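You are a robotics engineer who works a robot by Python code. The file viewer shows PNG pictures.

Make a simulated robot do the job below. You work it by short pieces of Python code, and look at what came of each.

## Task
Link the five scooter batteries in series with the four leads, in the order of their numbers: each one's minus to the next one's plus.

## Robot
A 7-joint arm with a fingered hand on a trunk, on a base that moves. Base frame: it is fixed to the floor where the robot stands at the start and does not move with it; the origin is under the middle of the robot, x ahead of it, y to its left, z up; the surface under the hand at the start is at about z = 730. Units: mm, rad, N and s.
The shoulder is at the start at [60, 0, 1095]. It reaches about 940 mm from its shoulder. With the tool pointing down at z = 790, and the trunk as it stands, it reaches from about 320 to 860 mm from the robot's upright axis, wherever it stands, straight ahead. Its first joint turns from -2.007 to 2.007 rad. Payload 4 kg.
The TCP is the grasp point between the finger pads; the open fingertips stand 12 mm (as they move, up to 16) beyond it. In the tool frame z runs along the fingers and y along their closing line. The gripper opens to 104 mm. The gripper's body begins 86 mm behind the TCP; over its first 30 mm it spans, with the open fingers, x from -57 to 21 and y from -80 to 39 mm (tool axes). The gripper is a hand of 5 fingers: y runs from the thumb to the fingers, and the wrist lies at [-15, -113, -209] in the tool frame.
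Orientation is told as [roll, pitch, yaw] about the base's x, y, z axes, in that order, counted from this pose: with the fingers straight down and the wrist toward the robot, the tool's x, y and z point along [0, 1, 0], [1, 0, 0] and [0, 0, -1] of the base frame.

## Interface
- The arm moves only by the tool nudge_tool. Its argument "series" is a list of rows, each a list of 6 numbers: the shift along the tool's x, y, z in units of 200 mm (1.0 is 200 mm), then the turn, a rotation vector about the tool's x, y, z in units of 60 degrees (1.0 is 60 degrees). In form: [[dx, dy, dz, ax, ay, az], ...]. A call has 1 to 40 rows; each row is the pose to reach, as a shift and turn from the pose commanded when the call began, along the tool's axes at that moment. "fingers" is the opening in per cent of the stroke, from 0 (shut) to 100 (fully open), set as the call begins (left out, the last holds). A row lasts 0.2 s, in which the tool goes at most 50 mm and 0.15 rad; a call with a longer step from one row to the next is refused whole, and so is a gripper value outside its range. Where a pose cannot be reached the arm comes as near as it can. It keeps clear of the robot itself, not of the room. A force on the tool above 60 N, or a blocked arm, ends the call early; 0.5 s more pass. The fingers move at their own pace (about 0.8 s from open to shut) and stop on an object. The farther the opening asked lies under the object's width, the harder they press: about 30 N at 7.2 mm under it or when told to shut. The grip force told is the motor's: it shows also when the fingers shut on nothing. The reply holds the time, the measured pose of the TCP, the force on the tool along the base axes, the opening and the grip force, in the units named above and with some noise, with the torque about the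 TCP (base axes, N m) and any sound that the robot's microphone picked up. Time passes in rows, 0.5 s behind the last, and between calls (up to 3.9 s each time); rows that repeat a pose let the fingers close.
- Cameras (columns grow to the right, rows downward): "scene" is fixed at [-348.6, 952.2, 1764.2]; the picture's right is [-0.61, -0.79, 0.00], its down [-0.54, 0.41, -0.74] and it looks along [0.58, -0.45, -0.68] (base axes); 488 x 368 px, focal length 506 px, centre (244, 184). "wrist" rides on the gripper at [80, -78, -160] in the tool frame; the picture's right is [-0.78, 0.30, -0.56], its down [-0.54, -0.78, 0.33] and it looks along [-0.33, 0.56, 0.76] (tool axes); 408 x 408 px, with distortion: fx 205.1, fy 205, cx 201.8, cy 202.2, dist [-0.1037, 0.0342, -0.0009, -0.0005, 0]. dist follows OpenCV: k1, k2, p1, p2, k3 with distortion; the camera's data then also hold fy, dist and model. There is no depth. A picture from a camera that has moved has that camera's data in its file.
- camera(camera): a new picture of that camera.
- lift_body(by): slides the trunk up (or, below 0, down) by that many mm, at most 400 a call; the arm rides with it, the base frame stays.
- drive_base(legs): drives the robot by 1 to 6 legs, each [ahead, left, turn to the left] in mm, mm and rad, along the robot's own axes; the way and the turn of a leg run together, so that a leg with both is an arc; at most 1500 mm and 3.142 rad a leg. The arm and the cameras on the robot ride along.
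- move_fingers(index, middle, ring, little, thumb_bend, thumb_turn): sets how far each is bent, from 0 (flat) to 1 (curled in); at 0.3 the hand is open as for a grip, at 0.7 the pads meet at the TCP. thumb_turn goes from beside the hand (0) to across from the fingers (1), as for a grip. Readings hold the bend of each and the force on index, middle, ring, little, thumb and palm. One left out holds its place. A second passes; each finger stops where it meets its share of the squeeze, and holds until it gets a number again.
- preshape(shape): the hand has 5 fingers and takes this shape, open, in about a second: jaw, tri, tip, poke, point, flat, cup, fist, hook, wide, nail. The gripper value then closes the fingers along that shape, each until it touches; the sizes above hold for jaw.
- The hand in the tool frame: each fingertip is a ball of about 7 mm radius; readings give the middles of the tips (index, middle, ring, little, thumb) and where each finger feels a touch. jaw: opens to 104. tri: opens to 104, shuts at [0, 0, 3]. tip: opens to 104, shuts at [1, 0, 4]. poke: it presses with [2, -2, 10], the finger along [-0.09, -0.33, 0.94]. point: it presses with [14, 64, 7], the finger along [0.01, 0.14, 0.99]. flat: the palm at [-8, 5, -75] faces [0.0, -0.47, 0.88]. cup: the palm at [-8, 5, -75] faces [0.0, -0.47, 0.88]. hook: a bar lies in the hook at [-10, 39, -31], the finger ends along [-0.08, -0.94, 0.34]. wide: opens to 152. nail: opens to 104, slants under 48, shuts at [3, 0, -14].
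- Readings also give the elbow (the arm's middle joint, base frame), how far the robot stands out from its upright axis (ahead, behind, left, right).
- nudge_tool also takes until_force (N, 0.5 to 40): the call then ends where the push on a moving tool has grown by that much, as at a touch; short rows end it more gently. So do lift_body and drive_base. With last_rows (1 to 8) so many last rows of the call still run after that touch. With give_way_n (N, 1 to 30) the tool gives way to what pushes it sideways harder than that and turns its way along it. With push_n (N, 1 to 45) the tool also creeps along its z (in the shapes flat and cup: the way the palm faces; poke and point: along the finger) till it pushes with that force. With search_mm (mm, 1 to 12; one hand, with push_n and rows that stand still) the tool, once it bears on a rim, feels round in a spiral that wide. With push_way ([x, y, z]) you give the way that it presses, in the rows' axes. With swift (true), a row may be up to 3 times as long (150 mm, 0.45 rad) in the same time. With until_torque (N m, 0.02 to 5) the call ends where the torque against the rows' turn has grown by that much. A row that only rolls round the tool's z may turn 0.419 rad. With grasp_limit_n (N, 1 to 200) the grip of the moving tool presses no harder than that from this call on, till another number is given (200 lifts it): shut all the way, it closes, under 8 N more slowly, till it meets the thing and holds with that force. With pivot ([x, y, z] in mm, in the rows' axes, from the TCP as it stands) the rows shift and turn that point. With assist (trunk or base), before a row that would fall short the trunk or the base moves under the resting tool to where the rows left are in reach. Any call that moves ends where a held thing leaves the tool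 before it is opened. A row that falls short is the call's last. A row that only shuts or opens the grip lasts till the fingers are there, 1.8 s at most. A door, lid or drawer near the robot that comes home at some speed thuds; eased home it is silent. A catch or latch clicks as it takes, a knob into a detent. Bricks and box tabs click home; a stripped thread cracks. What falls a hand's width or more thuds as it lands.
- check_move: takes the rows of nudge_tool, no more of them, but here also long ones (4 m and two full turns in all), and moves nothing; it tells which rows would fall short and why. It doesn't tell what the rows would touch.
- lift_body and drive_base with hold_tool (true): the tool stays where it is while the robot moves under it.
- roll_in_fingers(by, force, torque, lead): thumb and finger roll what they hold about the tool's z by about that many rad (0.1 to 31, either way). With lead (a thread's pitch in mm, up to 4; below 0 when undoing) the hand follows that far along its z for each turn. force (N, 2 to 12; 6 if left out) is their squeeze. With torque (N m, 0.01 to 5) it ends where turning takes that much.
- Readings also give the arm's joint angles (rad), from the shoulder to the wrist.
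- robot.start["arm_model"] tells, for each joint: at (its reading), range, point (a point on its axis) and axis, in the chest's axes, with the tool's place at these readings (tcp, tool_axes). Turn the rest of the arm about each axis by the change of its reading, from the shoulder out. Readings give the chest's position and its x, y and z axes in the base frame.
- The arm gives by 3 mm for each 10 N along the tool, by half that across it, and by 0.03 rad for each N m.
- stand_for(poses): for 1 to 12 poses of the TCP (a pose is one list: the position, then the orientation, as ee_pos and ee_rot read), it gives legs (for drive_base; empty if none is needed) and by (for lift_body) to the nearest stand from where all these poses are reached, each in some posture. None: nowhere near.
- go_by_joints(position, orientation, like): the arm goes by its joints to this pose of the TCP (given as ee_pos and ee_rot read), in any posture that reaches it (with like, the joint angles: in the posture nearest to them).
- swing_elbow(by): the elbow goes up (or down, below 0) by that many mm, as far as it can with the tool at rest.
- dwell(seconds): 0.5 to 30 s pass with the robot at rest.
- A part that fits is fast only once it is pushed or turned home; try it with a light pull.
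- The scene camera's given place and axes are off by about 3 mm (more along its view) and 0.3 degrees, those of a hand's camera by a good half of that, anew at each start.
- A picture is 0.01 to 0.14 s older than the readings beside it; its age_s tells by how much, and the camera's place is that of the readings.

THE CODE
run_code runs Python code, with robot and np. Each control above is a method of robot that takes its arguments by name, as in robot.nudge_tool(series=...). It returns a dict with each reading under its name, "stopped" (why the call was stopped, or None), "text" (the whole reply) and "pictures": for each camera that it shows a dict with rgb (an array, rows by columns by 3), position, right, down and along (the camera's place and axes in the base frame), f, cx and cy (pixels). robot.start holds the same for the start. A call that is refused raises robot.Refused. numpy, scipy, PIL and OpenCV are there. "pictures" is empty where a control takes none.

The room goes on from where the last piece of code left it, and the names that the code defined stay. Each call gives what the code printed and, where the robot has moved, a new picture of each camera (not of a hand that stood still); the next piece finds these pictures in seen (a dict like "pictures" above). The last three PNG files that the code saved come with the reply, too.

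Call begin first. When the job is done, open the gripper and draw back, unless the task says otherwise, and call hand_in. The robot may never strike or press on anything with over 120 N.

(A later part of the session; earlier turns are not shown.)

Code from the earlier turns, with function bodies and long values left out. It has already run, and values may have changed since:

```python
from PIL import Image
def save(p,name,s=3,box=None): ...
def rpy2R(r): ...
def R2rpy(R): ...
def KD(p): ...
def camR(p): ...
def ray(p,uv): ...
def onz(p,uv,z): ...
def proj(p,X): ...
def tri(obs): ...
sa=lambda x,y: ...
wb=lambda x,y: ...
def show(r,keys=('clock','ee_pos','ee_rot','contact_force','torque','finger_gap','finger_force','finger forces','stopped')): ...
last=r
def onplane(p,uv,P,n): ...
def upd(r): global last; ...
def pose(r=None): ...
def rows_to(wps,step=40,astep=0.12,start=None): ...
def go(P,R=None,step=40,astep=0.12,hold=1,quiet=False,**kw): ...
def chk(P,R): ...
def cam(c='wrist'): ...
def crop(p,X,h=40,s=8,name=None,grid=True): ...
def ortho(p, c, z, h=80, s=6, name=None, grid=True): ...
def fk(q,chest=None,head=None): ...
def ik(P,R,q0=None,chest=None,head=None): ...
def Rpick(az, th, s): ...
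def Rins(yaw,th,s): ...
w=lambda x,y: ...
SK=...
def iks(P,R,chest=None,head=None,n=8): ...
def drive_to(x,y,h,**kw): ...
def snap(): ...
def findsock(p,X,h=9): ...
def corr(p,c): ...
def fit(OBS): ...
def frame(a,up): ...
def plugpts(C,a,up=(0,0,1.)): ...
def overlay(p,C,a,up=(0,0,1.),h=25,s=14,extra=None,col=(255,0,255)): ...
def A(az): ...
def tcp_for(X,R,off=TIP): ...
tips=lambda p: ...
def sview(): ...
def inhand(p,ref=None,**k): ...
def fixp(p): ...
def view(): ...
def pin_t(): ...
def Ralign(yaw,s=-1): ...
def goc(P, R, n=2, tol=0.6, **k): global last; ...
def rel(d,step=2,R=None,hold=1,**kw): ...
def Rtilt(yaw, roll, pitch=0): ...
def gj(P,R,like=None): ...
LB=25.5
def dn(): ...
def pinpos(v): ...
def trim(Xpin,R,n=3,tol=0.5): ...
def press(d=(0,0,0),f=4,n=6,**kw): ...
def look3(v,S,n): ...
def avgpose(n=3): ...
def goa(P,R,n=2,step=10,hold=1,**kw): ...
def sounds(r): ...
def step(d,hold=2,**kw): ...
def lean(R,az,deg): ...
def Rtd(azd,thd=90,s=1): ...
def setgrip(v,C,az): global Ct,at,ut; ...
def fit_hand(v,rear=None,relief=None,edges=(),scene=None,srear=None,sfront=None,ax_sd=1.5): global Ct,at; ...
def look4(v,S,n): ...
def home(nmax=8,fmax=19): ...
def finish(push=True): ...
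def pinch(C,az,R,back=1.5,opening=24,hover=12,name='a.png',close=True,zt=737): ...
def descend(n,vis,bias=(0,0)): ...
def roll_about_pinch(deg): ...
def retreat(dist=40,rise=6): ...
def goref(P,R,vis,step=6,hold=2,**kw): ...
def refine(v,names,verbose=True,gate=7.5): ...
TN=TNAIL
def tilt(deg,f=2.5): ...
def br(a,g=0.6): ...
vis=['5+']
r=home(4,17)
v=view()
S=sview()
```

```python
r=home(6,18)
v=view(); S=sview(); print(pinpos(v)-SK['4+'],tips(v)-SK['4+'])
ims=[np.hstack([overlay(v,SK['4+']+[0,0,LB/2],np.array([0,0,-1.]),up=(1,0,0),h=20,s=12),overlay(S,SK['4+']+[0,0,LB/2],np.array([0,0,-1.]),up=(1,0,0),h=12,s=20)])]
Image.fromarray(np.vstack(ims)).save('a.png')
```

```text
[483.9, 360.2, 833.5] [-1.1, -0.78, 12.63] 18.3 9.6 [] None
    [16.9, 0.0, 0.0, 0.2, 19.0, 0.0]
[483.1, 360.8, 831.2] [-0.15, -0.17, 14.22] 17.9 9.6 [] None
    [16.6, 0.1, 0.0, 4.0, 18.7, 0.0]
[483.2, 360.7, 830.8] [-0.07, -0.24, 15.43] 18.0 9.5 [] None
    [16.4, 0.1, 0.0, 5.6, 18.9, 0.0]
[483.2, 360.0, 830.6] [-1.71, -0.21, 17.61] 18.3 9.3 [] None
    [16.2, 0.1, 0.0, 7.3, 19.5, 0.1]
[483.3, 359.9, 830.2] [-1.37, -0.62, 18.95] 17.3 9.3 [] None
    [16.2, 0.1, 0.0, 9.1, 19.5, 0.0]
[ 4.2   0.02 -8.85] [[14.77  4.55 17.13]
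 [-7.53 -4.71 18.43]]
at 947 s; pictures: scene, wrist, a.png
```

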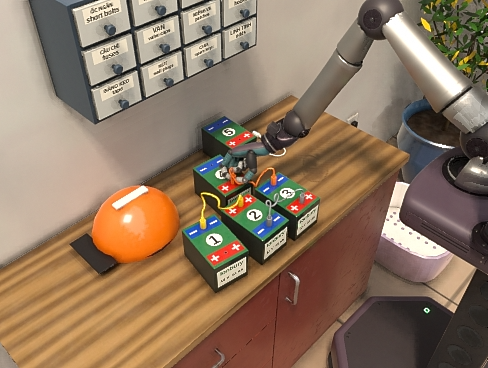

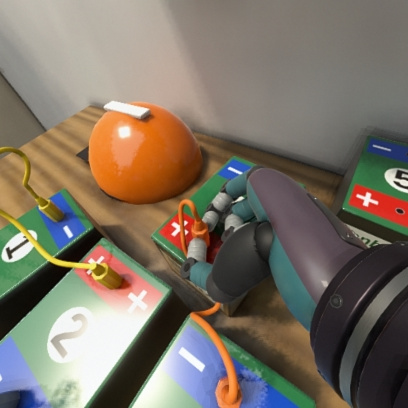

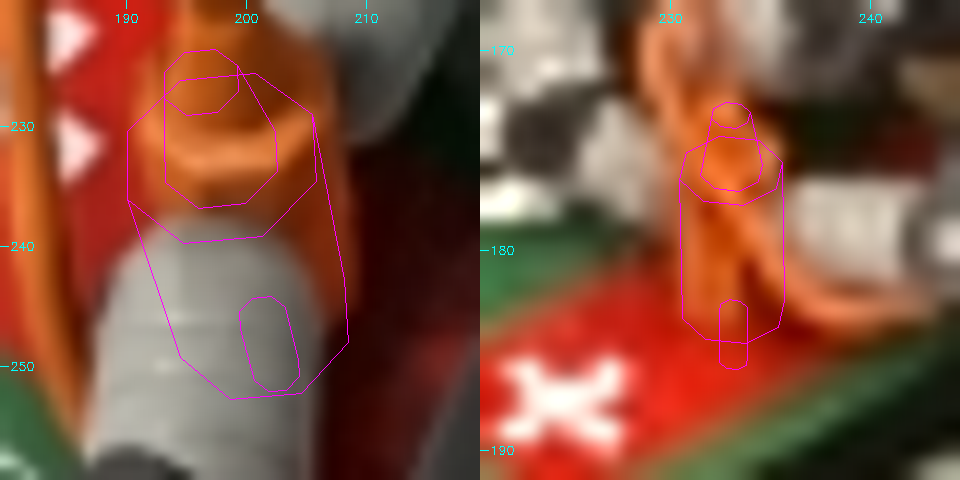

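```python
r=step([-0.5,0,3.0]); r=step([-0.3,0,2.3]); print(r['finger forces'])
r=upd(robot.nudge_tool(series=[[0]*6]*4,fingers=24));show(r)
rel([0,0,4],2)
R=rpy2R([0.58,0,np.radians(25)]); Gt=np.array([3.2,-0.9,-14.4])
goa(tcp_for(SK['4+']+[1.3,0,22],R,Gt),R,step=2,until_force=3)
v=refine(view(),['5+']); S=sview(); print(tips(v)-SK['4+'])
ims=[np.hstack([overlay(v,SK['4+']+[0,0,LB/2+3],np.array([0,0,-1.]),up=(1,0,0),h=25,s=12,extra=tips(v)),overlay(S,SK['4+']+[0,0,LB/2+3],np.array([0,0,-1.]),up=(1,0,0),h=15,s=20)])]
Image.fromarray(np.vstack(ims)).save('a.png')
```

```text
[483.1, 359.8, 830.3] [0.85, 1.19, 14.35] 18.6 8.7 [] None
[483.0, 359.8, 830.5] [1.25, 1.78, 12.03] 18.2 8.6 [] None
[16.4, 0.1, 0.0, 6.3, 16.4, 0.1]
clock:951.5 | ee_pos:[485.6, 358.6, 831.6] | ee_rot:[0.739, -0.012, 0.439] | contact_force:[1.0, -0.7, 2.8] | torque:[-0.13, -0.11, 0.03] | finger_gap:25.9 | finger_force:0.0 | finger forces:[0.0, 0.0, 0.1, 2.6, 0.0, 0.0] | stopped:None
clock:952.5 | ee_pos:[482.5, 359.2, 832.3] | ee_rot:[0.75, -0.014, 0.44] | contact_force:[1.8, -0.7, 3.4] | torque:[-0.16, -0.11, 0.02] | finger_gap:25.5 | finger_force:0.0 | finger forces:[0.0, 0.0, 0.0, 3.4, 0.0, 0.0] | stopped:None
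clock:955.4 | ee_pos:[480.4, 358.4, 832.3] | ee_rot:[0.59, 0.005, 0.437] | contact_force:[0.0, 0.5, 0.2] | torque:[0.01, -0.01, 0.01] | finger_gap:25.3 | finger_force:0.1 | finger forces:[0.0, 0.0, 0.0, 0.0, 0.0, 0.0] | stopped:None
refine ['5+'] [-0.07  0.66 -0.23] res 0.03
[[ 18.05   8.1   19.2 ]
 [-19.13 -10.84  19.28]]
at 955 s; pictures: scene, wrist, a.png
```

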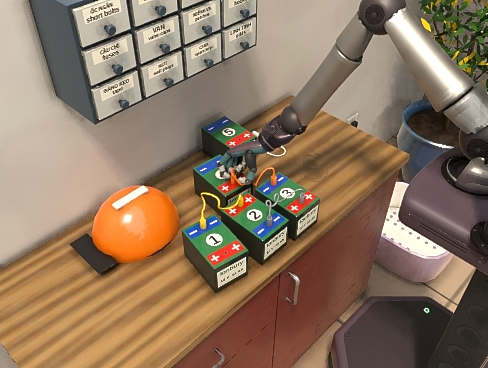

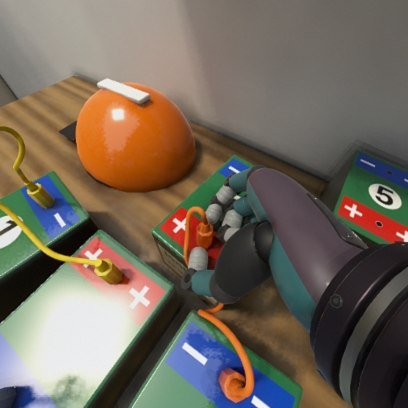

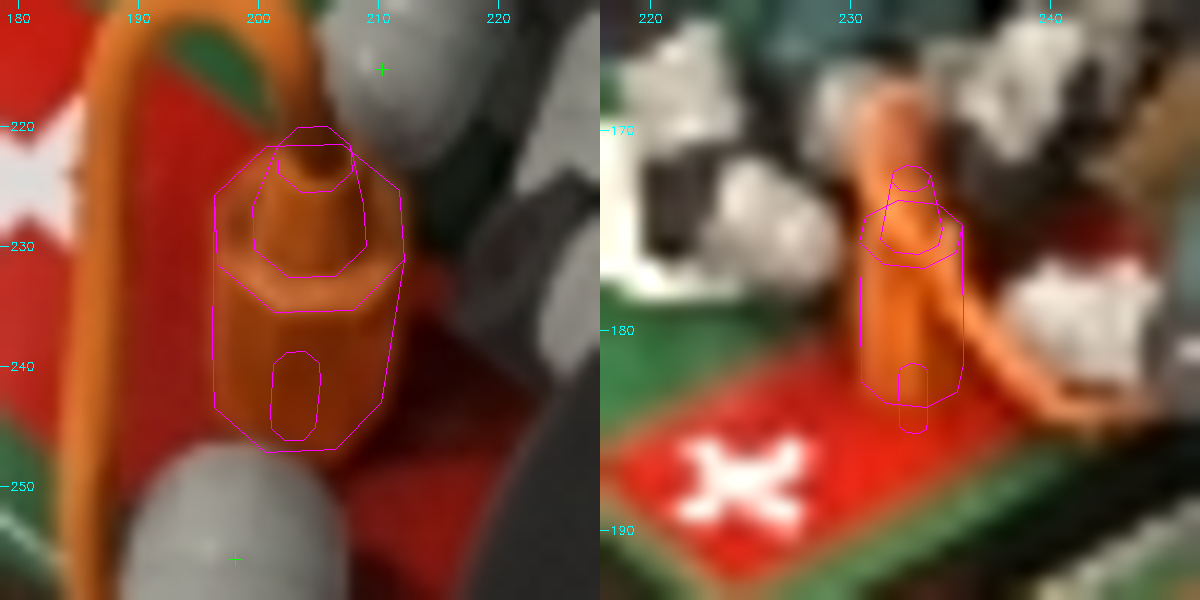

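```python
step([0.6,0.9,2.5],hold=3)
r=upd(robot.nudge_tool(series=[[0]*6]*7,fingers=0,grasp_limit_n=20));show(r);print(r['fingertips'],r['mean force'])
v=refine(view(),['5+']); print(tips(v)-SK['4+'])
r=home(11,18)
v=refine(view(),['5+']); S=sview(); print(tips(v)-SK['4+'])
ims=[np.hstack([overlay(v,SK['4+']+[0,0,LB/2],np.array([0,0,-1.]),up=(1,0,0),h=25,s=12,extra=tips(v)),overlay(S,SK['4+']+[0,0,LB/2],np.array([0,0,-1.]),up=(1,0,0),h=15,s=20)])]
Image.fromarray(np.vstack(ims)).save('a.png')
```

```text
[482.2, 359.7, 835.8] [-0.08, -0.22, 0.34] 0.0 25.5 [] None
clock:958.8 | ee_pos:[482.5, 359.9, 836.2] | ee_rot:[0.592, 0.007, 0.435] | contact_force:[1.6, 0.6, -0.1] | torque:[0.06, -0.01, 0.07] | finger_gap:8.7 | finger_force:20.4 | finger forces:[19.5, 0.0, 0.0, 0.0, 16.6, 0.0] | stopped:None
[[2.5, 10.3, -13.3], [-8.4, -3.2, -58.1], [-23.7, -4.5, -63.9], [-37.9, -5.7, -69.5], [3.0, -14.0, -15.1]] [1.56, 0.71, 0.34]
refine ['5+'] [ 0.05 -0.3   0.13] res 0.01
[[ 11.5    5.12  20.5 ]
 [-10.26  -5.68  22.4 ]]
[482.6, 360.0, 836.1] [2.13, 1.54, 3.32] 19.9 8.7 [] None
    [19.9, 0.0, 0.0, 0.0, 17.5, 0.1]
[482.1, 361.3, 835.4] [0.76, 1.06, 5.4] 19.7 8.7 ['heard: snap'] None
    [19.1, 0.1, 0.0, 0.1, 18.3, 0.0]
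refine ['5+'] [-0.8  -1.88 -0.29] res 0.07
[[ 11.17   5.81  20.55]
 [-10.58  -5.03  22.42]]
at 960 s; pictures: scene, wrist, a.png
```

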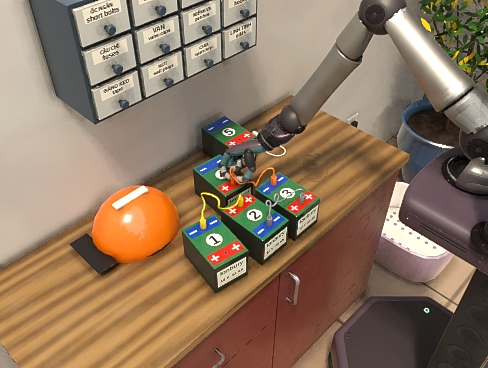

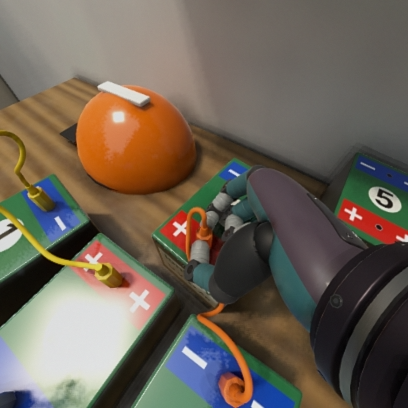

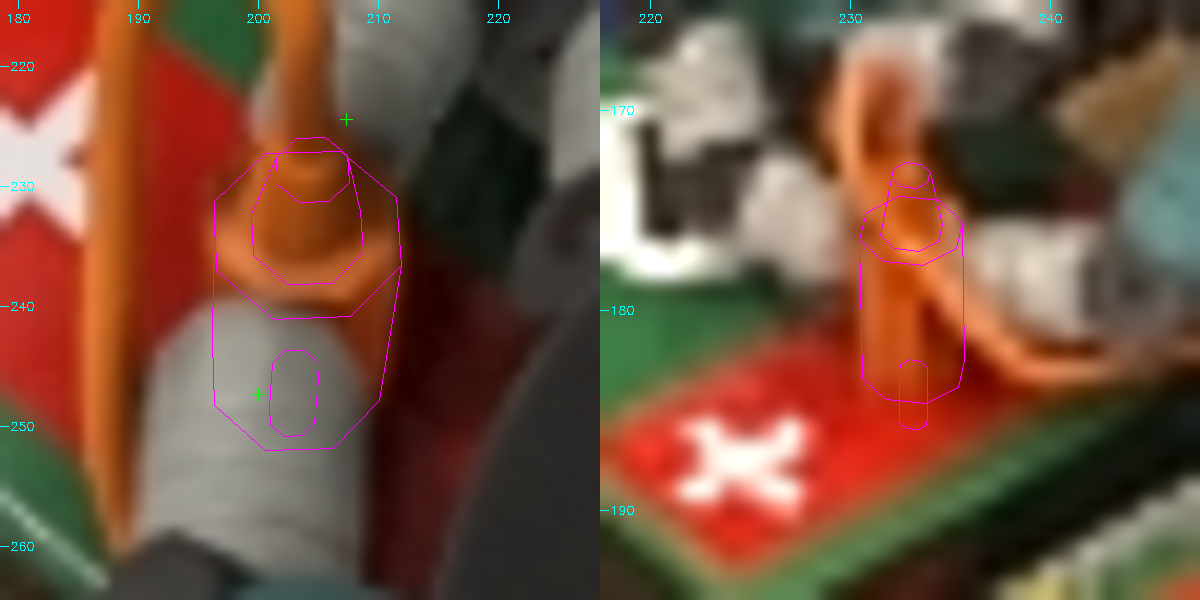

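```python
step([0,0,-1.4]); step([0,0,-1.2])
finish(push=False)
rel([0,0,6],3); rel(A(-65)*35+[0,0,18],6); rel(A(-65)*20+[0,0,60],12)
v=refine(view(),['4-','5+']); S=sview()
ims=[np.hstack([overlay(v,SK[n]+[0,0,LB/2],np.array([0,0,-1.]),up=(1,0,0),h=20,s=12),overlay(S,SK[n]+[0,0,LB/2],np.array([0,0,-1.]),up=(1,0,0),h=12,s=20)]) for n in ('4+','3-')]
Image.fromarray(np.vstack(ims)).save('a.png')
```

```text
[482.4, 361.3, 835.0] [0.92, 1.02, 7.94] 19.8 8.8 [] None
[483.1, 360.7, 833.3] [1.53, 1.1, 9.88] 19.8 9.3 [] None
[483.0, 360.6, 833.5] [2.57, 0.98, 3.75] 19.9 9.0 [] None
[482.9, 360.5, 833.7] [2.31, 1.32, 0.91] 19.8 8.4 [] None
[481.9, 359.7, 834.8] [3.06, 1.25, 0.2] 20.1 8.2 [] None
[481.8, 359.6, 835.0] [3.06, 1.49, -0.58] 20.4 8.1 [] None
[481.8, 359.6, 835.0] [2.79, 2.39, -0.24] 20.0 8.1 [] None
[481.7, 359.3, 835.3] [2.41, 1.7, -1.91] 20.3 7.8 [] None
[482.1, 360.8, 836.1] [2.58, 2.59, -2.8] 20.5 7.8 [] None
[482.0, 361.0, 836.1] [2.71, 2.21, -2.23] 20.4 7.8 [] None
clock:968.6 | ee_pos:[483.1, 359.9, 836.9] | ee_rot:[0.592, 0.007, 0.434] | contact_force:[0.6, 0.4, -0.1] | torque:[0.03, 0.0, 0.0] | finger_gap:34.0 | finger_force:0.0 | finger forces:[0.0, 0.0, 0.1, 0.0, 0.0, 0.0] | stopped:None
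[]
clock:969.4 | ee_pos:[481.8, 359.8, 841.5] | ee_rot:[0.592, 0.007, 0.434] | contact_force:[-0.7, -0.1, -0.5] | torque:[-0.04, 0.01, -0.01] | finger_gap:33.2 | finger_force:0.0 | finger forces:[0.0, 0.0, 0.0, 0.0, 0.0, 0.1] | stopped:None
clock:971.2 | ee_pos:[497.0, 328.9, 860.7] | ee_rot:[0.592, 0.007, 0.434] | contact_force:[-0.7, -0.1, 0.0] | torque:[0.01, 0.01, -0.01] | finger_gap:33.2 | finger_force:0.1 | finger forces:[0.1, 0.0, 0.0, 0.0, 0.1, 0.1] | stopped:None
clock:973.0 | ee_pos:[504.9, 308.4, 919.9] | ee_rot:[0.592, 0.007, 0.434] | contact_force:[0.0, -0.6, -0.1] | torque:[0.02, 0.0, -0.01] | finger_gap:33.2 | finger_force:0.0 | finger forces:[0.0, 0.1, 0.1, 0.0, 0.1, 0.0] | stopped:None
no sockets
at 973 s; pictures: scene, wrist, a.png
```

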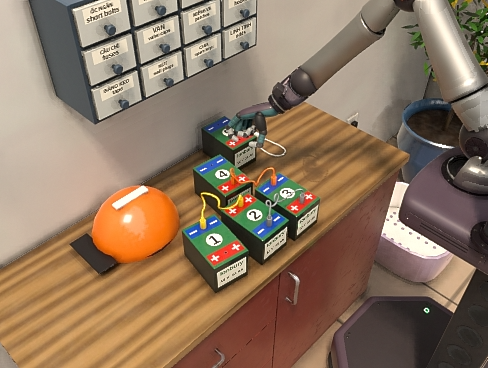

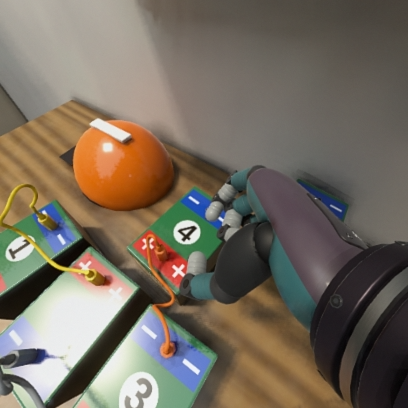

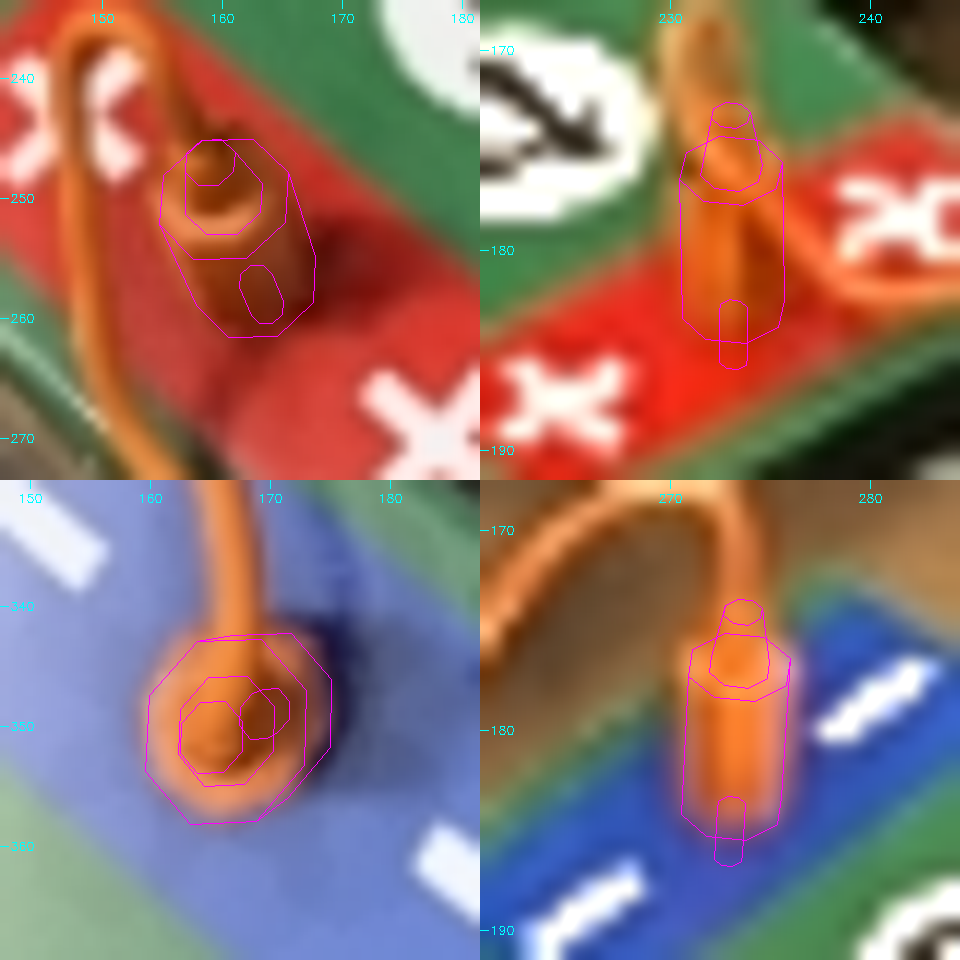

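```python
R1=rpy2R([0.2,0,np.radians(50)])
go(np.array([540,170,920.]),R1,step=20)
R=Rtd(8,75,-1); P=tcp_for([690,60,820],R,TN)
c=chk(P,R)
if c['text'].startswith('every'):
    go(P,R,step=20); print(last['joint angles'],last['elbow'])
    v=refine(view(),['5+','5-']); ortho(v,(665,110),737,h=100,s=5,name='a.png')
```

```text
clock:975.1 | ee_pos:[539.4, 171.7, 920.7] | ee_rot:[0.196, 0.004, 0.87] | contact_force:[0.1, 0.1, 0.5] | torque:[0.02, -0.01, -0.02] | finger_gap:33.2 | finger_force:0.1 | finger forces:[0.0, 0.0, 0.0, 0.0, 0.0, 0.0] | stopped:None
every row is in reach
fingertips at the last pose, as now bent (base frame): [[688.0, 85.0, 820.0], [694.0, 57.0, 855.0], [707.0, 56.0, 868.0], [716.0, 56.0, 876.0], [694.0, 36.0, 821.0]]
clock:978.5 | ee_pos:[698.3, 59.6, 806.0] | ee_rot:[-0.263, -0.006, 1.711] | contact_force:[0.9, -1.1, 0.8] | torque:[0.01, 0.0, -0.01] | finger_gap:33.2 | finger_force:0.0 | finger forces:[0.0, 0.0, 0.0, 0.0, 0.0, 0.1] | stopped:None
[0.271, 1.415, 0.04, 0.621, -2.419, -1.166, 0.895] [358.6, -23.7, 1172.7]
refine ['5+', '5-'] [-0.81 -1.36  1.08] res 1.61
at 979 s; pictures: scene, wrist, a.png
```

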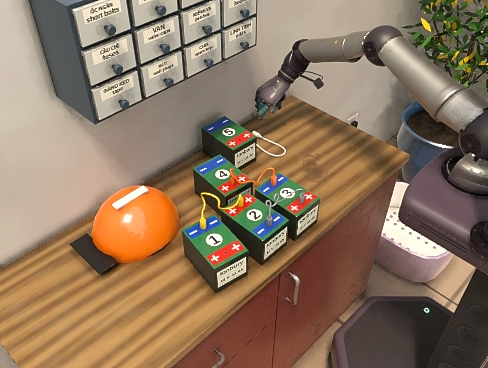

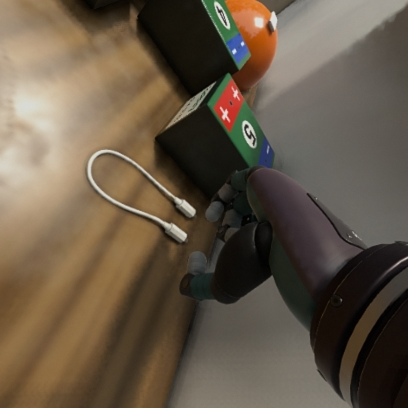

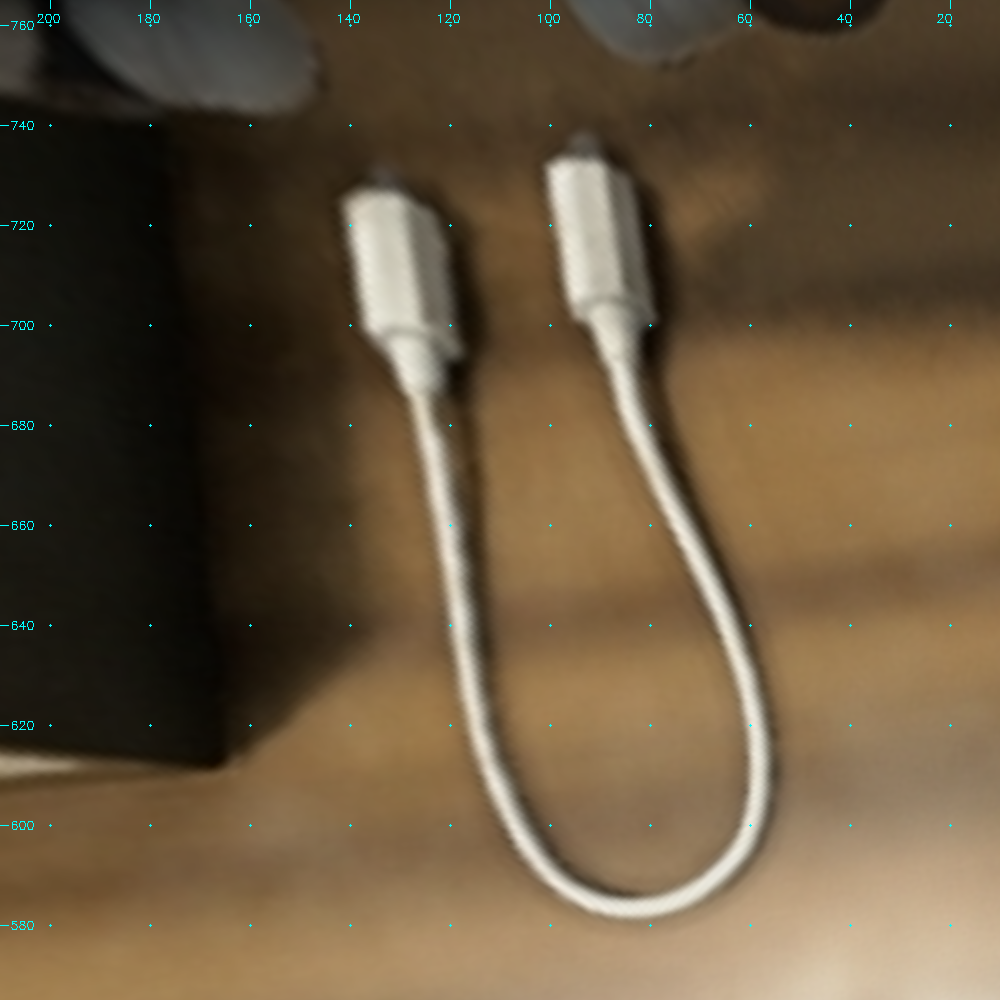

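```python
r=upd(robot.preshape(shape='poke')); r=upd(robot.dwell(seconds=0.6)); PK=np.array(r['fingertips'][0]); print(PK)
Rs=Rtd(8,80,-1)
goa(tcp_for([712,108,765],Rs,PK),Rs,step=10,until_force=3)
v=view(); print(v['P']+v['R']@PK); ortho(v,(705,105),737,h=50,s=8,name='a.png');
```

```text
[2.1 1.6 2.9]
clock:984.7 | ee_pos:[712.5, 106.3, 769.5] | ee_rot:[-0.176, 0.003, 1.708] | contact_force:[-0.2, -0.3, 0.0] | torque:[0.02, -0.03, 0.0] | finger_gap:0.0 | finger_force:0.1 | finger forces:[0.0, 0.0, 0.0, 0.0, 0.0, 0.1] | stopped:None
[709.78 108.62 767.07]
at 985 s; pictures: scene, wrist, a.png
```

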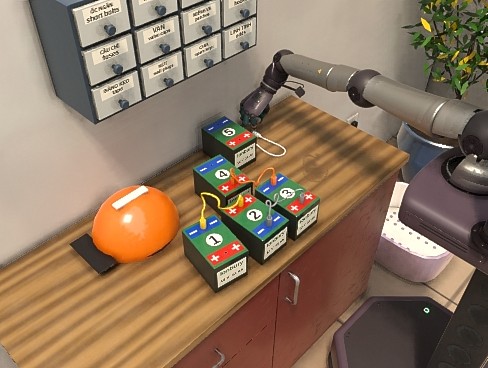

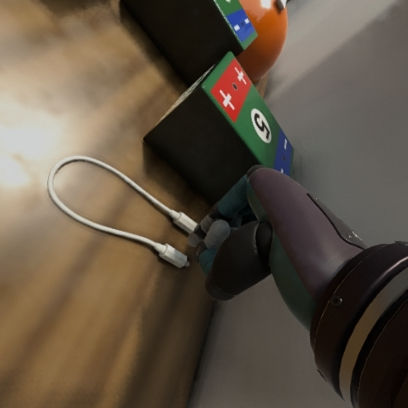

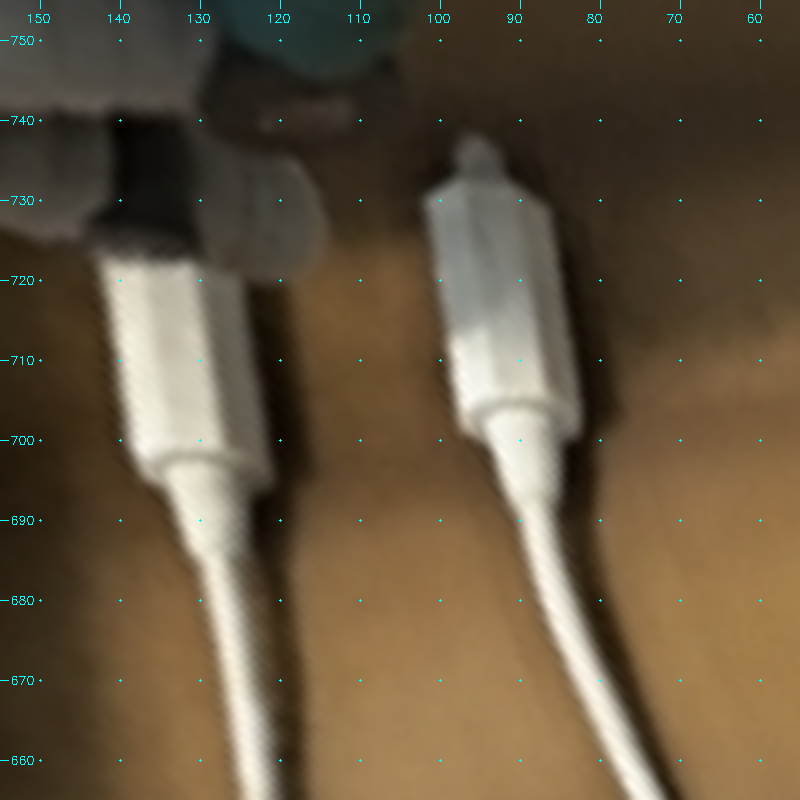

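```python
rel([1,1,-20],4,until_force=3); rel([0,0,-14],1.5,until_force=2)
v=view(); print(v['P']+v['R']@PK)
rel([0,-2,1.5],2); rel([4,-50,0],3,until_force=3)
v=view(); print(v['P']+v['R']@PK); a=ortho(v,(680,85),737,h=80,s=5)
rel([0,6,3],3); rel([0,0,50],10)
v=view(); b=ortho(v,(680,85),737,h=80,s=5); Image.fromarray(np.hstack([a,b])).save('a.png')
```

```text
clock:985.5 | ee_pos:[711.4, 107.5, 767.8] | ee_rot:[-0.176, 0.003, 1.708] | contact_force:[-0.1, 0.5, -0.8] | torque:[-0.03, -0.03, -0.02] | finger_gap:0.0 | finger_force:0.0 | finger forces:[0.1, 0.0, 0.0, 0.1, 0.0, 0.1] | stopped:None
clock:988.1 | ee_pos:[710.2, 107.6, 752.8] | ee_rot:[-0.179, 0.004, 1.708] | contact_force:[-0.5, 0.2, -0.3] | torque:[0.01, -0.03, -0.03] | finger_gap:0.0 | finger_force:0.1 | finger forces:[0.1, 0.1, 0.1, 0.0, 0.0, 0.1] | stopped:None
[708.11 108.08 749.16]
clock:988.9 | ee_pos:[711.1, 105.2, 754.8] | ee_rot:[-0.181, 0.003, 1.705] | contact_force:[-0.4, 0.1, -0.1] | torque:[0.01, 0.01, 0.0] | finger_gap:0.0 | finger_force:0.0 | finger forces:[0.0, 0.1, 0.0, 0.0, 0.0, 0.0] | stopped:None
clock:990.8 | ee_pos:[710.0, 91.0, 754.2] | ee_rot:[-0.181, 0.003, 1.704] | contact_force:[0.1, -0.7, 1.5] | torque:[-0.03, 0.01, -0.03] | finger_gap:0.0 | finger_force:0.0 | finger forces:[0.6, 0.0, 0.0, 0.1, 0.0, 0.1] | stopped:None
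[709.15  91.44 750.82]
clock:994.1 | ee_pos:[710.0, 97.2, 757.3] | ee_rot:[-0.178, 0.003, 1.708] | contact_force:[-0.5, 1.2, 0.6] | torque:[0.01, 0.01, 0.0] | finger_gap:0.0 | finger_force:0.1 | finger forces:[0.0, 0.1, 0.0, 0.0, 0.0, 0.1] | stopped:None
clock:995.5 | ee_pos:[710.4, 97.5, 807.0] | ee_rot:[-0.178, 0.003, 1.708] | contact_force:[-0.7, 0.5, 1.1] | torque:[0.02, 0.01, -0.01] | finger_gap:0.0 | finger_force:0.0 | finger forces:[0.1, 0.0, 0.0, 0.0, 0.0, 0.1] | stopped:None
at 996 s; pictures: scene, wrist, a.png
```

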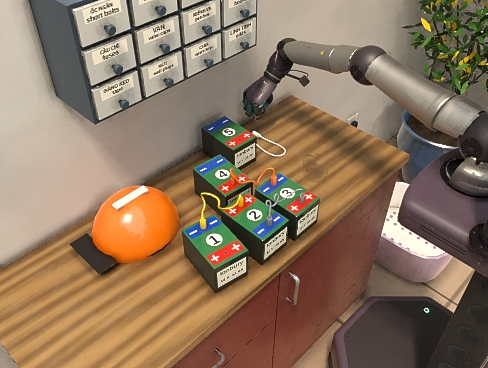

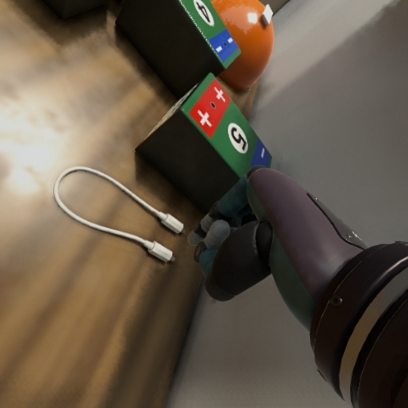

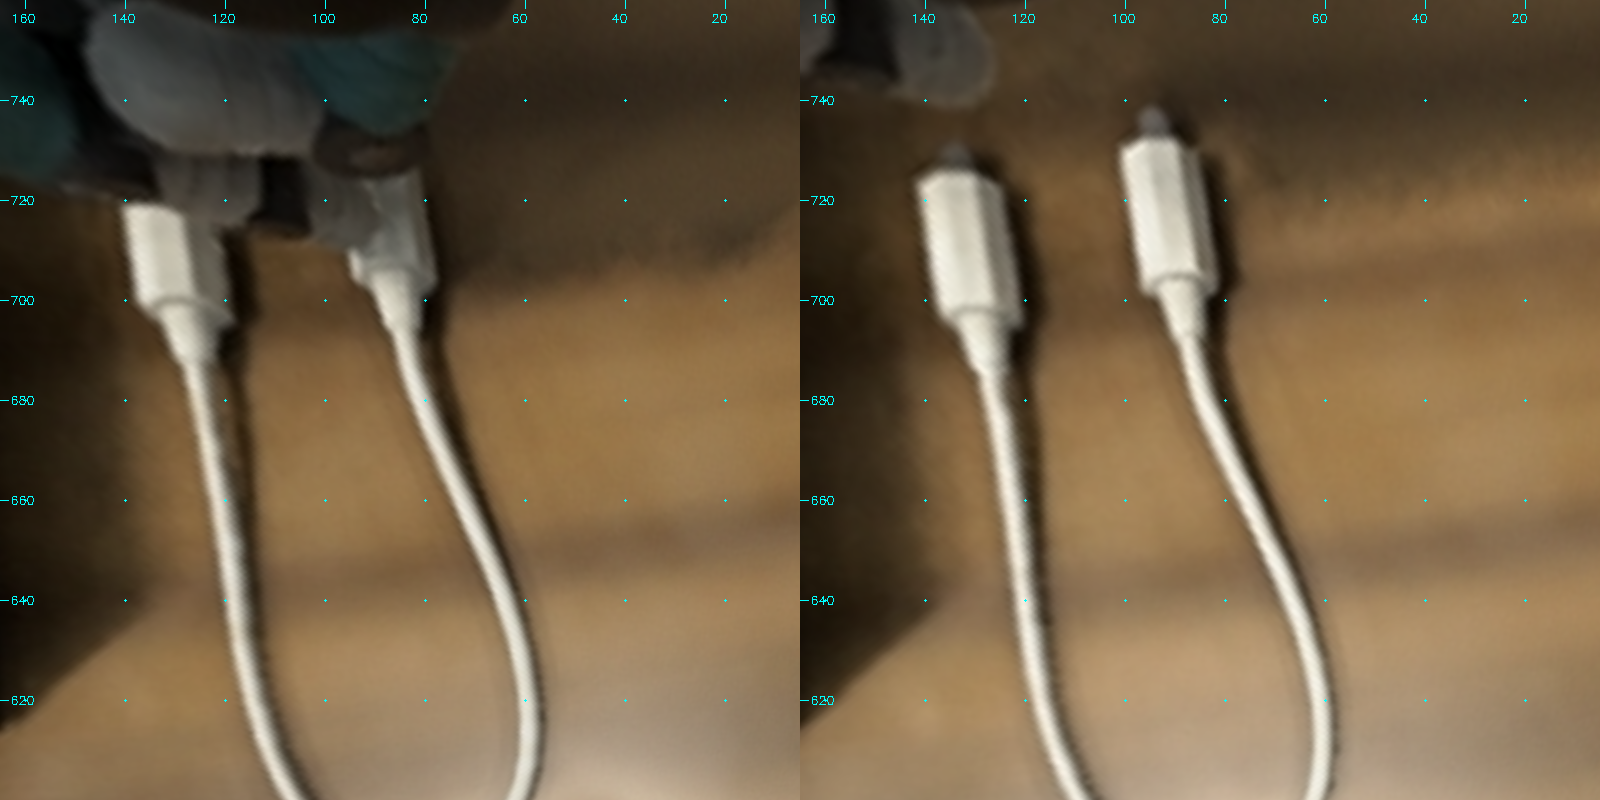

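```python
print(last['joint angles'],last['elbow'],last['chest position'], [j['range'] for j in robot.start['arm_model']['joints']] if 'joints' in robot.start['arm_model'] else robot.start['arm_model'])
c=chk(tcp_for([712,108,738],Rs,PK),Rs)
c=chk(tcp_for([716,55,738],Rs,PK),Rs)
Rs2=Rtd(8,62,-1)
c=chk(tcp_for([712,108,738],Rs2,PK),Rs2)
c=chk(tcp_for([716,55,738],Rs2,PK),Rs2)
```

```text
[0.176, 1.527, -0.112, 0.354, -2.335, -1.318, 1.094] [366.1, 6.3, 1125.0] [-37.0, 15.2, 1110.1] {'at': [1.38666, 0.14678, 1.18264, 2.09719, 0.04259, 0.35919, -0.28728], 'range': [[-1.95477, 1.95477], [-0.31416, 2.70526], [-2.56563, 2.56563], [0.03491, 2.6529], [-2.86234, 2.86234], [-2.00713, 2.00713], [-3.00197, 3.00197]], 'point': [[59.2, -0.3, -99.8], [59.2, -0.3, 0.2], [61.9, -15.5, 104.0], [68.3, -50.8, 346.4], [161.6, -61.9, 285.4], [359.8, -85.5, 155.9], [402.0, -85.5, 100.0]], 'axis': [[0.0008, 0.0003, -1.0], [0.9831, 0.1831, 0.0008], [0.026, -0.1441, 0.9892], [0.2043, 0.9694, 0.1358], [0.833, -0.0994, -0.5442], [0.2261, 0.959, 0.171], [0.6024, 0.0003, -0.7982]], 'slides': [False, False, False, False, False, False, False], 'tcp': [473.5, -70.5, -53.2], 'tool_axes': [[-0.0001, 1.0, 0.0003], [1.0, 0.0001, 0.0007], [0.0007, 0.0003, -1.0]]}
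would fall short: row 2 (row 2: joint 4 at its end (1 is at the shoulder); short by 9.0 mm and 0.0 rad; the last pose is in reach with the trunk moved by -50.0 mm; with assist the robot looks for a place from which the rows are in reach)
fingertips at the last pose, as now bent (base frame): [[711.0, 105.0, 738.0], [714.0, 102.0, 789.0], [729.0, 101.0, 801.0], [740.0, 100.0, 808.0], [701.0, 101.0, 781.0]]
would fall short: row 2 (row 2: joint 4 at its end (1 is at the shoulder); short by 30.0 mm and 0.0 rad; the last pose is in reach with the trunk moved by -100.0 mm; with assist the robot looks for a place from which the rows are in reach)
fingertips at the last pose, as now bent (base frame): [[715.0, 52.0, 738.0], [718.0, 49.0, 789.0], [733.0, 48.0, 801.0], [744.0, 47.0, 808.0], [704.0, 48.0, 781.0]]
every row is in reach
fingertips at the last pose, as now bent (base frame): [[711.0, 105.0, 738.0], [699.0, 100.0, 787.0], [709.0, 98.0, 803.0], [717.0, 97.0, 813.0], [688.0, 99.0, 775.0]]
every row is in reach
fingertips at the last pose, as now bent (base frame): [[715.0, 52.0, 738.0], [702.0, 47.0, 787.0], [713.0, 45.0, 803.0], [721.0, 44.0, 813.0], [692.0, 46.0, 775.0]]
at 996 s; pictures: scene, wrist
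```

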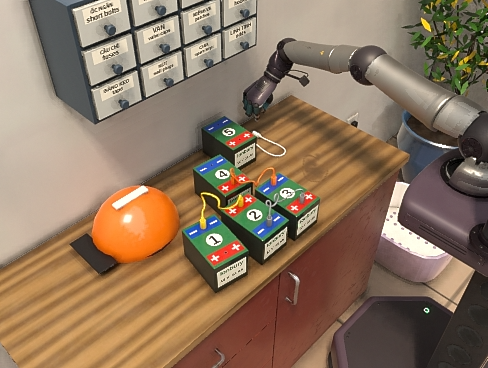

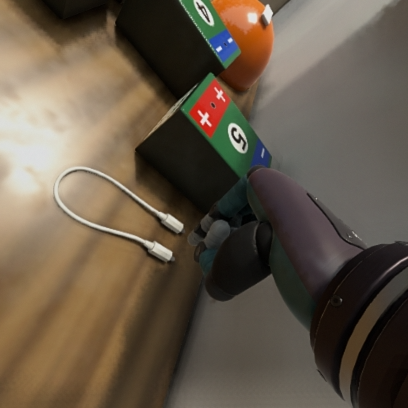

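```python
Rs=Rtd(8,58,-1)
goa(tcp_for([712,109,765],Rs,PK),Rs,step=10,until_force=3); print(last['joint angles'])
goa(tcp_for([712,109,745],Rs,PK),Rs,step=4,until_force=3)
rel([0,0,-12],1.5,until_force=2)
v=view(); print(v['P']+v['R']@PK); a=ortho(v,(680,85),737,h=80,s=5)
Image.fromarray(a).save('a.png')
```

```text
clock:998.7 | ee_pos:[713.7, 108.5, 768.8] | ee_rot:[-0.564, 0.004, 1.704] | contact_force:[-0.2, -0.3, 0.0] | torque:[-0.05, 0.0, 0.04] | finger_gap:0.0 | finger_force:0.0 | finger forces:[0.0, 0.0, 0.0, 0.1, 0.0, 0.1] | stopped:None
[0.255, 1.374, 0.12, 0.904, -2.149, -0.794, 0.426]
clock:1001.4 | ee_pos:[711.8, 106.4, 747.8] | ee_rot:[-0.556, -0.004, 1.714] | contact_force:[0.5, -0.6, 0.4] | torque:[0.03, 0.03, -0.01] | finger_gap:0.0 | finger_force:0.2 | finger forces:[0.0, 0.1, 0.0, 0.0, 0.1, 0.1] | stopped:None
clock:1003.2 | ee_pos:[711.1, 106.8, 741.8] | ee_rot:[-0.556, -0.004, 1.714] | contact_force:[0.5, -0.3, 0.5] | torque:[-0.01, 0.03, -0.01] | finger_gap:0.0 | finger_force:0.1 | finger forces:[0.1, 0.1, 0.0, 0.1, 0.0, 0.0] | stopped:stopped in row 7: the force on the tool changed by as much as was asked; the commanded pose now lies on the row's line, as far along as the tool got
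[710.86 107.79 737.77]
at 1003 s; pictures: scene, wrist, a.png
```

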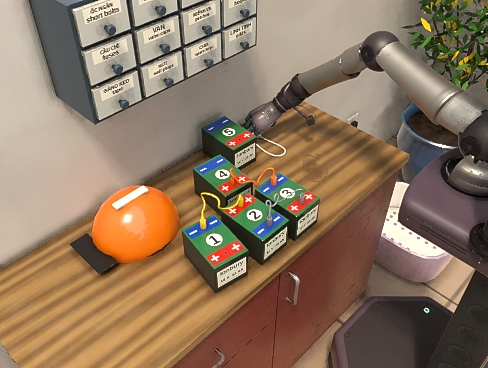

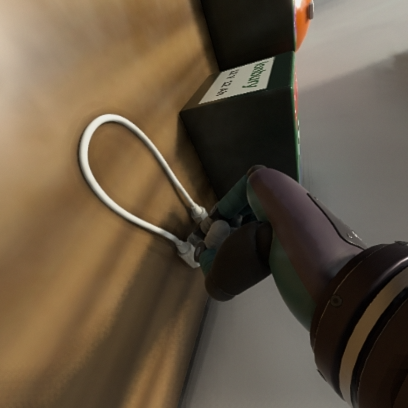

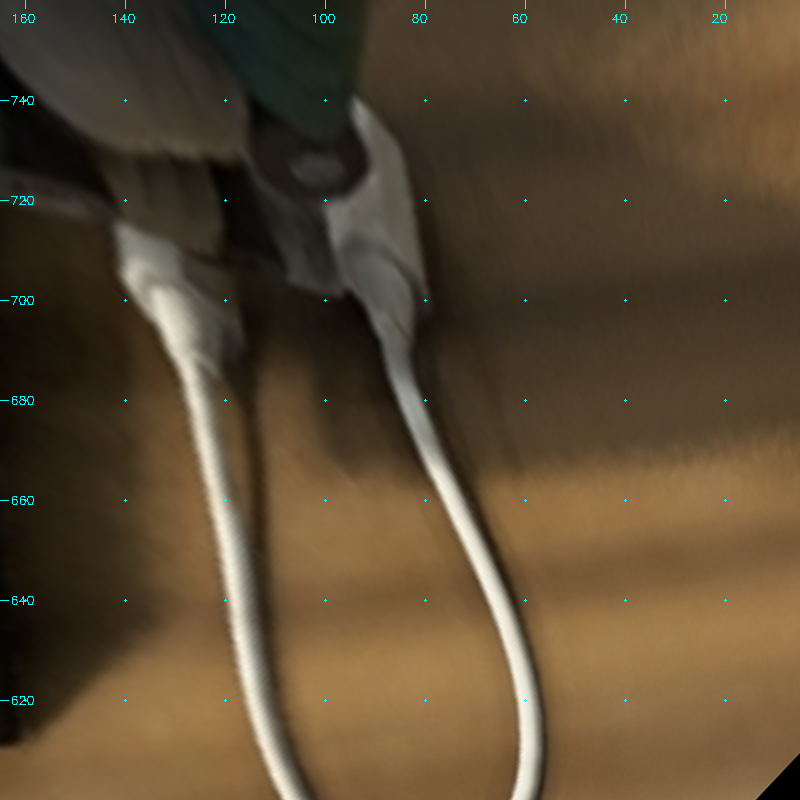

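```python
rel([0,-2,1.3],2); rel([3,-52,0],3,until_force=3)
v=view(); print(v['P']+v['R']@PK); a=ortho(v,(680,85),737,h=80,s=5)
rel([0,6,3],3); rel([-10,0,55],10)
v=view(); b=ortho(v,(680,85),737,h=80,s=5); Image.fromarray(np.hstack([a,b])).save('a.png')
```

```text
clock:1004.1 | ee_pos:[711.5, 104.1, 743.3] | ee_rot:[-0.556, -0.004, 1.714] | contact_force:[-0.6, -0.2, 0.3] | torque:[0.02, -0.03, 0.01] | finger_gap:0.0 | finger_force:0.1 | finger forces:[0.0, 0.0, 0.1, 0.0, 0.0, 0.1] | stopped:None
clock:1008.2 | ee_pos:[714.2, 52.0, 743.9] | ee_rot:[-0.556, -0.004, 1.714] | contact_force:[-0.7, -0.8, -0.4] | torque:[-0.04, -0.02, 0.05] | finger_gap:0.0 | finger_force:0.1 | finger forces:[0.1, 0.0, 0.0, 0.1, 0.0, 0.0] | stopped:None
[713.27  52.23 739.8 ]
clock:1009.1 | ee_pos:[714.5, 58.0, 745.8] | ee_rot:[-0.556, -0.004, 1.714] | contact_force:[-0.2, -0.4, 1.4] | torque:[-0.03, -0.01, 0.01] | finger_gap:0.0 | finger_force:0.1 | finger forces:[0.0, 0.1, 0.1, 0.0, 0.0, 0.0] | stopped:None
clock:1010.8 | ee_pos:[703.0, 59.6, 802.6] | ee_rot:[-0.557, -0.004, 1.713] | contact_force:[0.8, 0.2, 0.7] | torque:[0.02, 0.02, 0.04] | finger_gap:0.0 | finger_force:0.2 | finger forces:[0.1, 0.0, 0.0, 0.0, 0.0, 0.0] | stopped:None
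at 1011 s; pictures: scene, wrist, a.png
```

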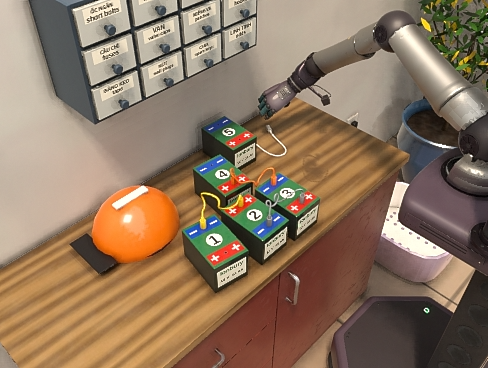

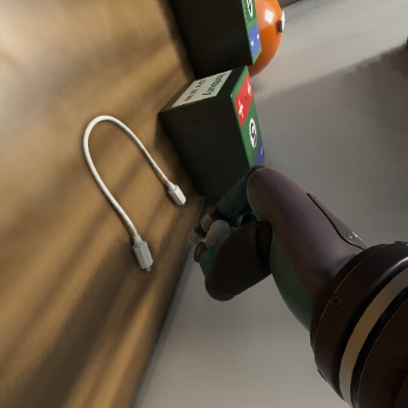

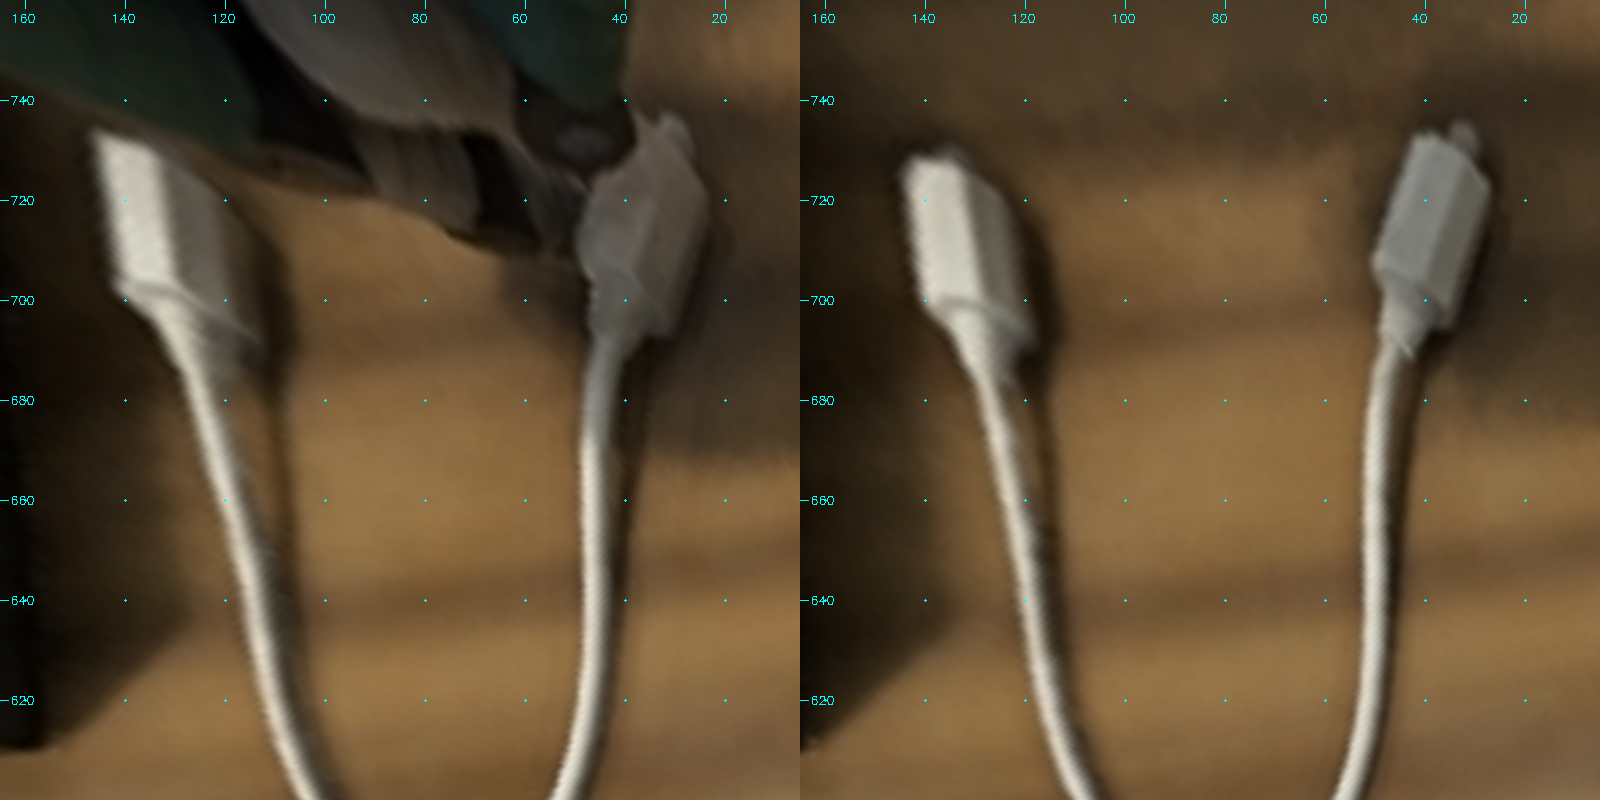

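```python
r=upd(robot.preshape(shape='nail')); r=upd(robot.nudge_tool(series=[[0]*6]*4,fingers=22))
C=np.array([709.5,131,737]); az=10.5; R=Rtd(az,43,-1)
goa(tcp_for(C+[-8,-12,45],R,TN),R,step=10,until_force=3)
goa(tcp_for(C+[-3,-1,24],R,TN),R,step=5,until_force=3); print(last['joint angles'])
v=view(); Image.fromarray(br(np.hstack([overlay(v,C,A(az),h=28,s=10,extra=tips(v)),crop(v,C,28,10)]),0.8)).save('a.png'); print(tips(v))
```

```text
clock:1018.7 | ee_pos:[714.2, 118.3, 773.2] | ee_rot:[-0.822, -0.001, 1.754] | contact_force:[0.3, 0.3, -0.9] | torque:[-0.01, 0.0, -0.01] | finger_gap:22.8 | finger_force:0.1 | finger forces:[0.1, 0.0, 0.0, 0.0, 0.0, 0.0] | stopped:None
clock:1021.6 | ee_pos:[718.8, 128.5, 757.8] | ee_rot:[-0.823, -0.002, 1.757] | contact_force:[-0.1, -1.5, -0.7] | torque:[0.01, 0.04, 0.01] | finger_gap:22.6 | finger_force:0.0 | finger forces:[1.7, 0.0, 0.0, 0.1, 0.1, 0.0] | stopped:stopped in row 7: the force on the tool changed by as much as was asked; the commanded pose now lies on the row's line, as far along as the tool got
[0.36, 1.422, 0.326, 1.012, -1.979, -0.654, -0.086]
[[703.66 142.36 766.09]
 [710.21 104.82 767.09]]
at 1022 s; pictures: scene, wrist, a.png
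```

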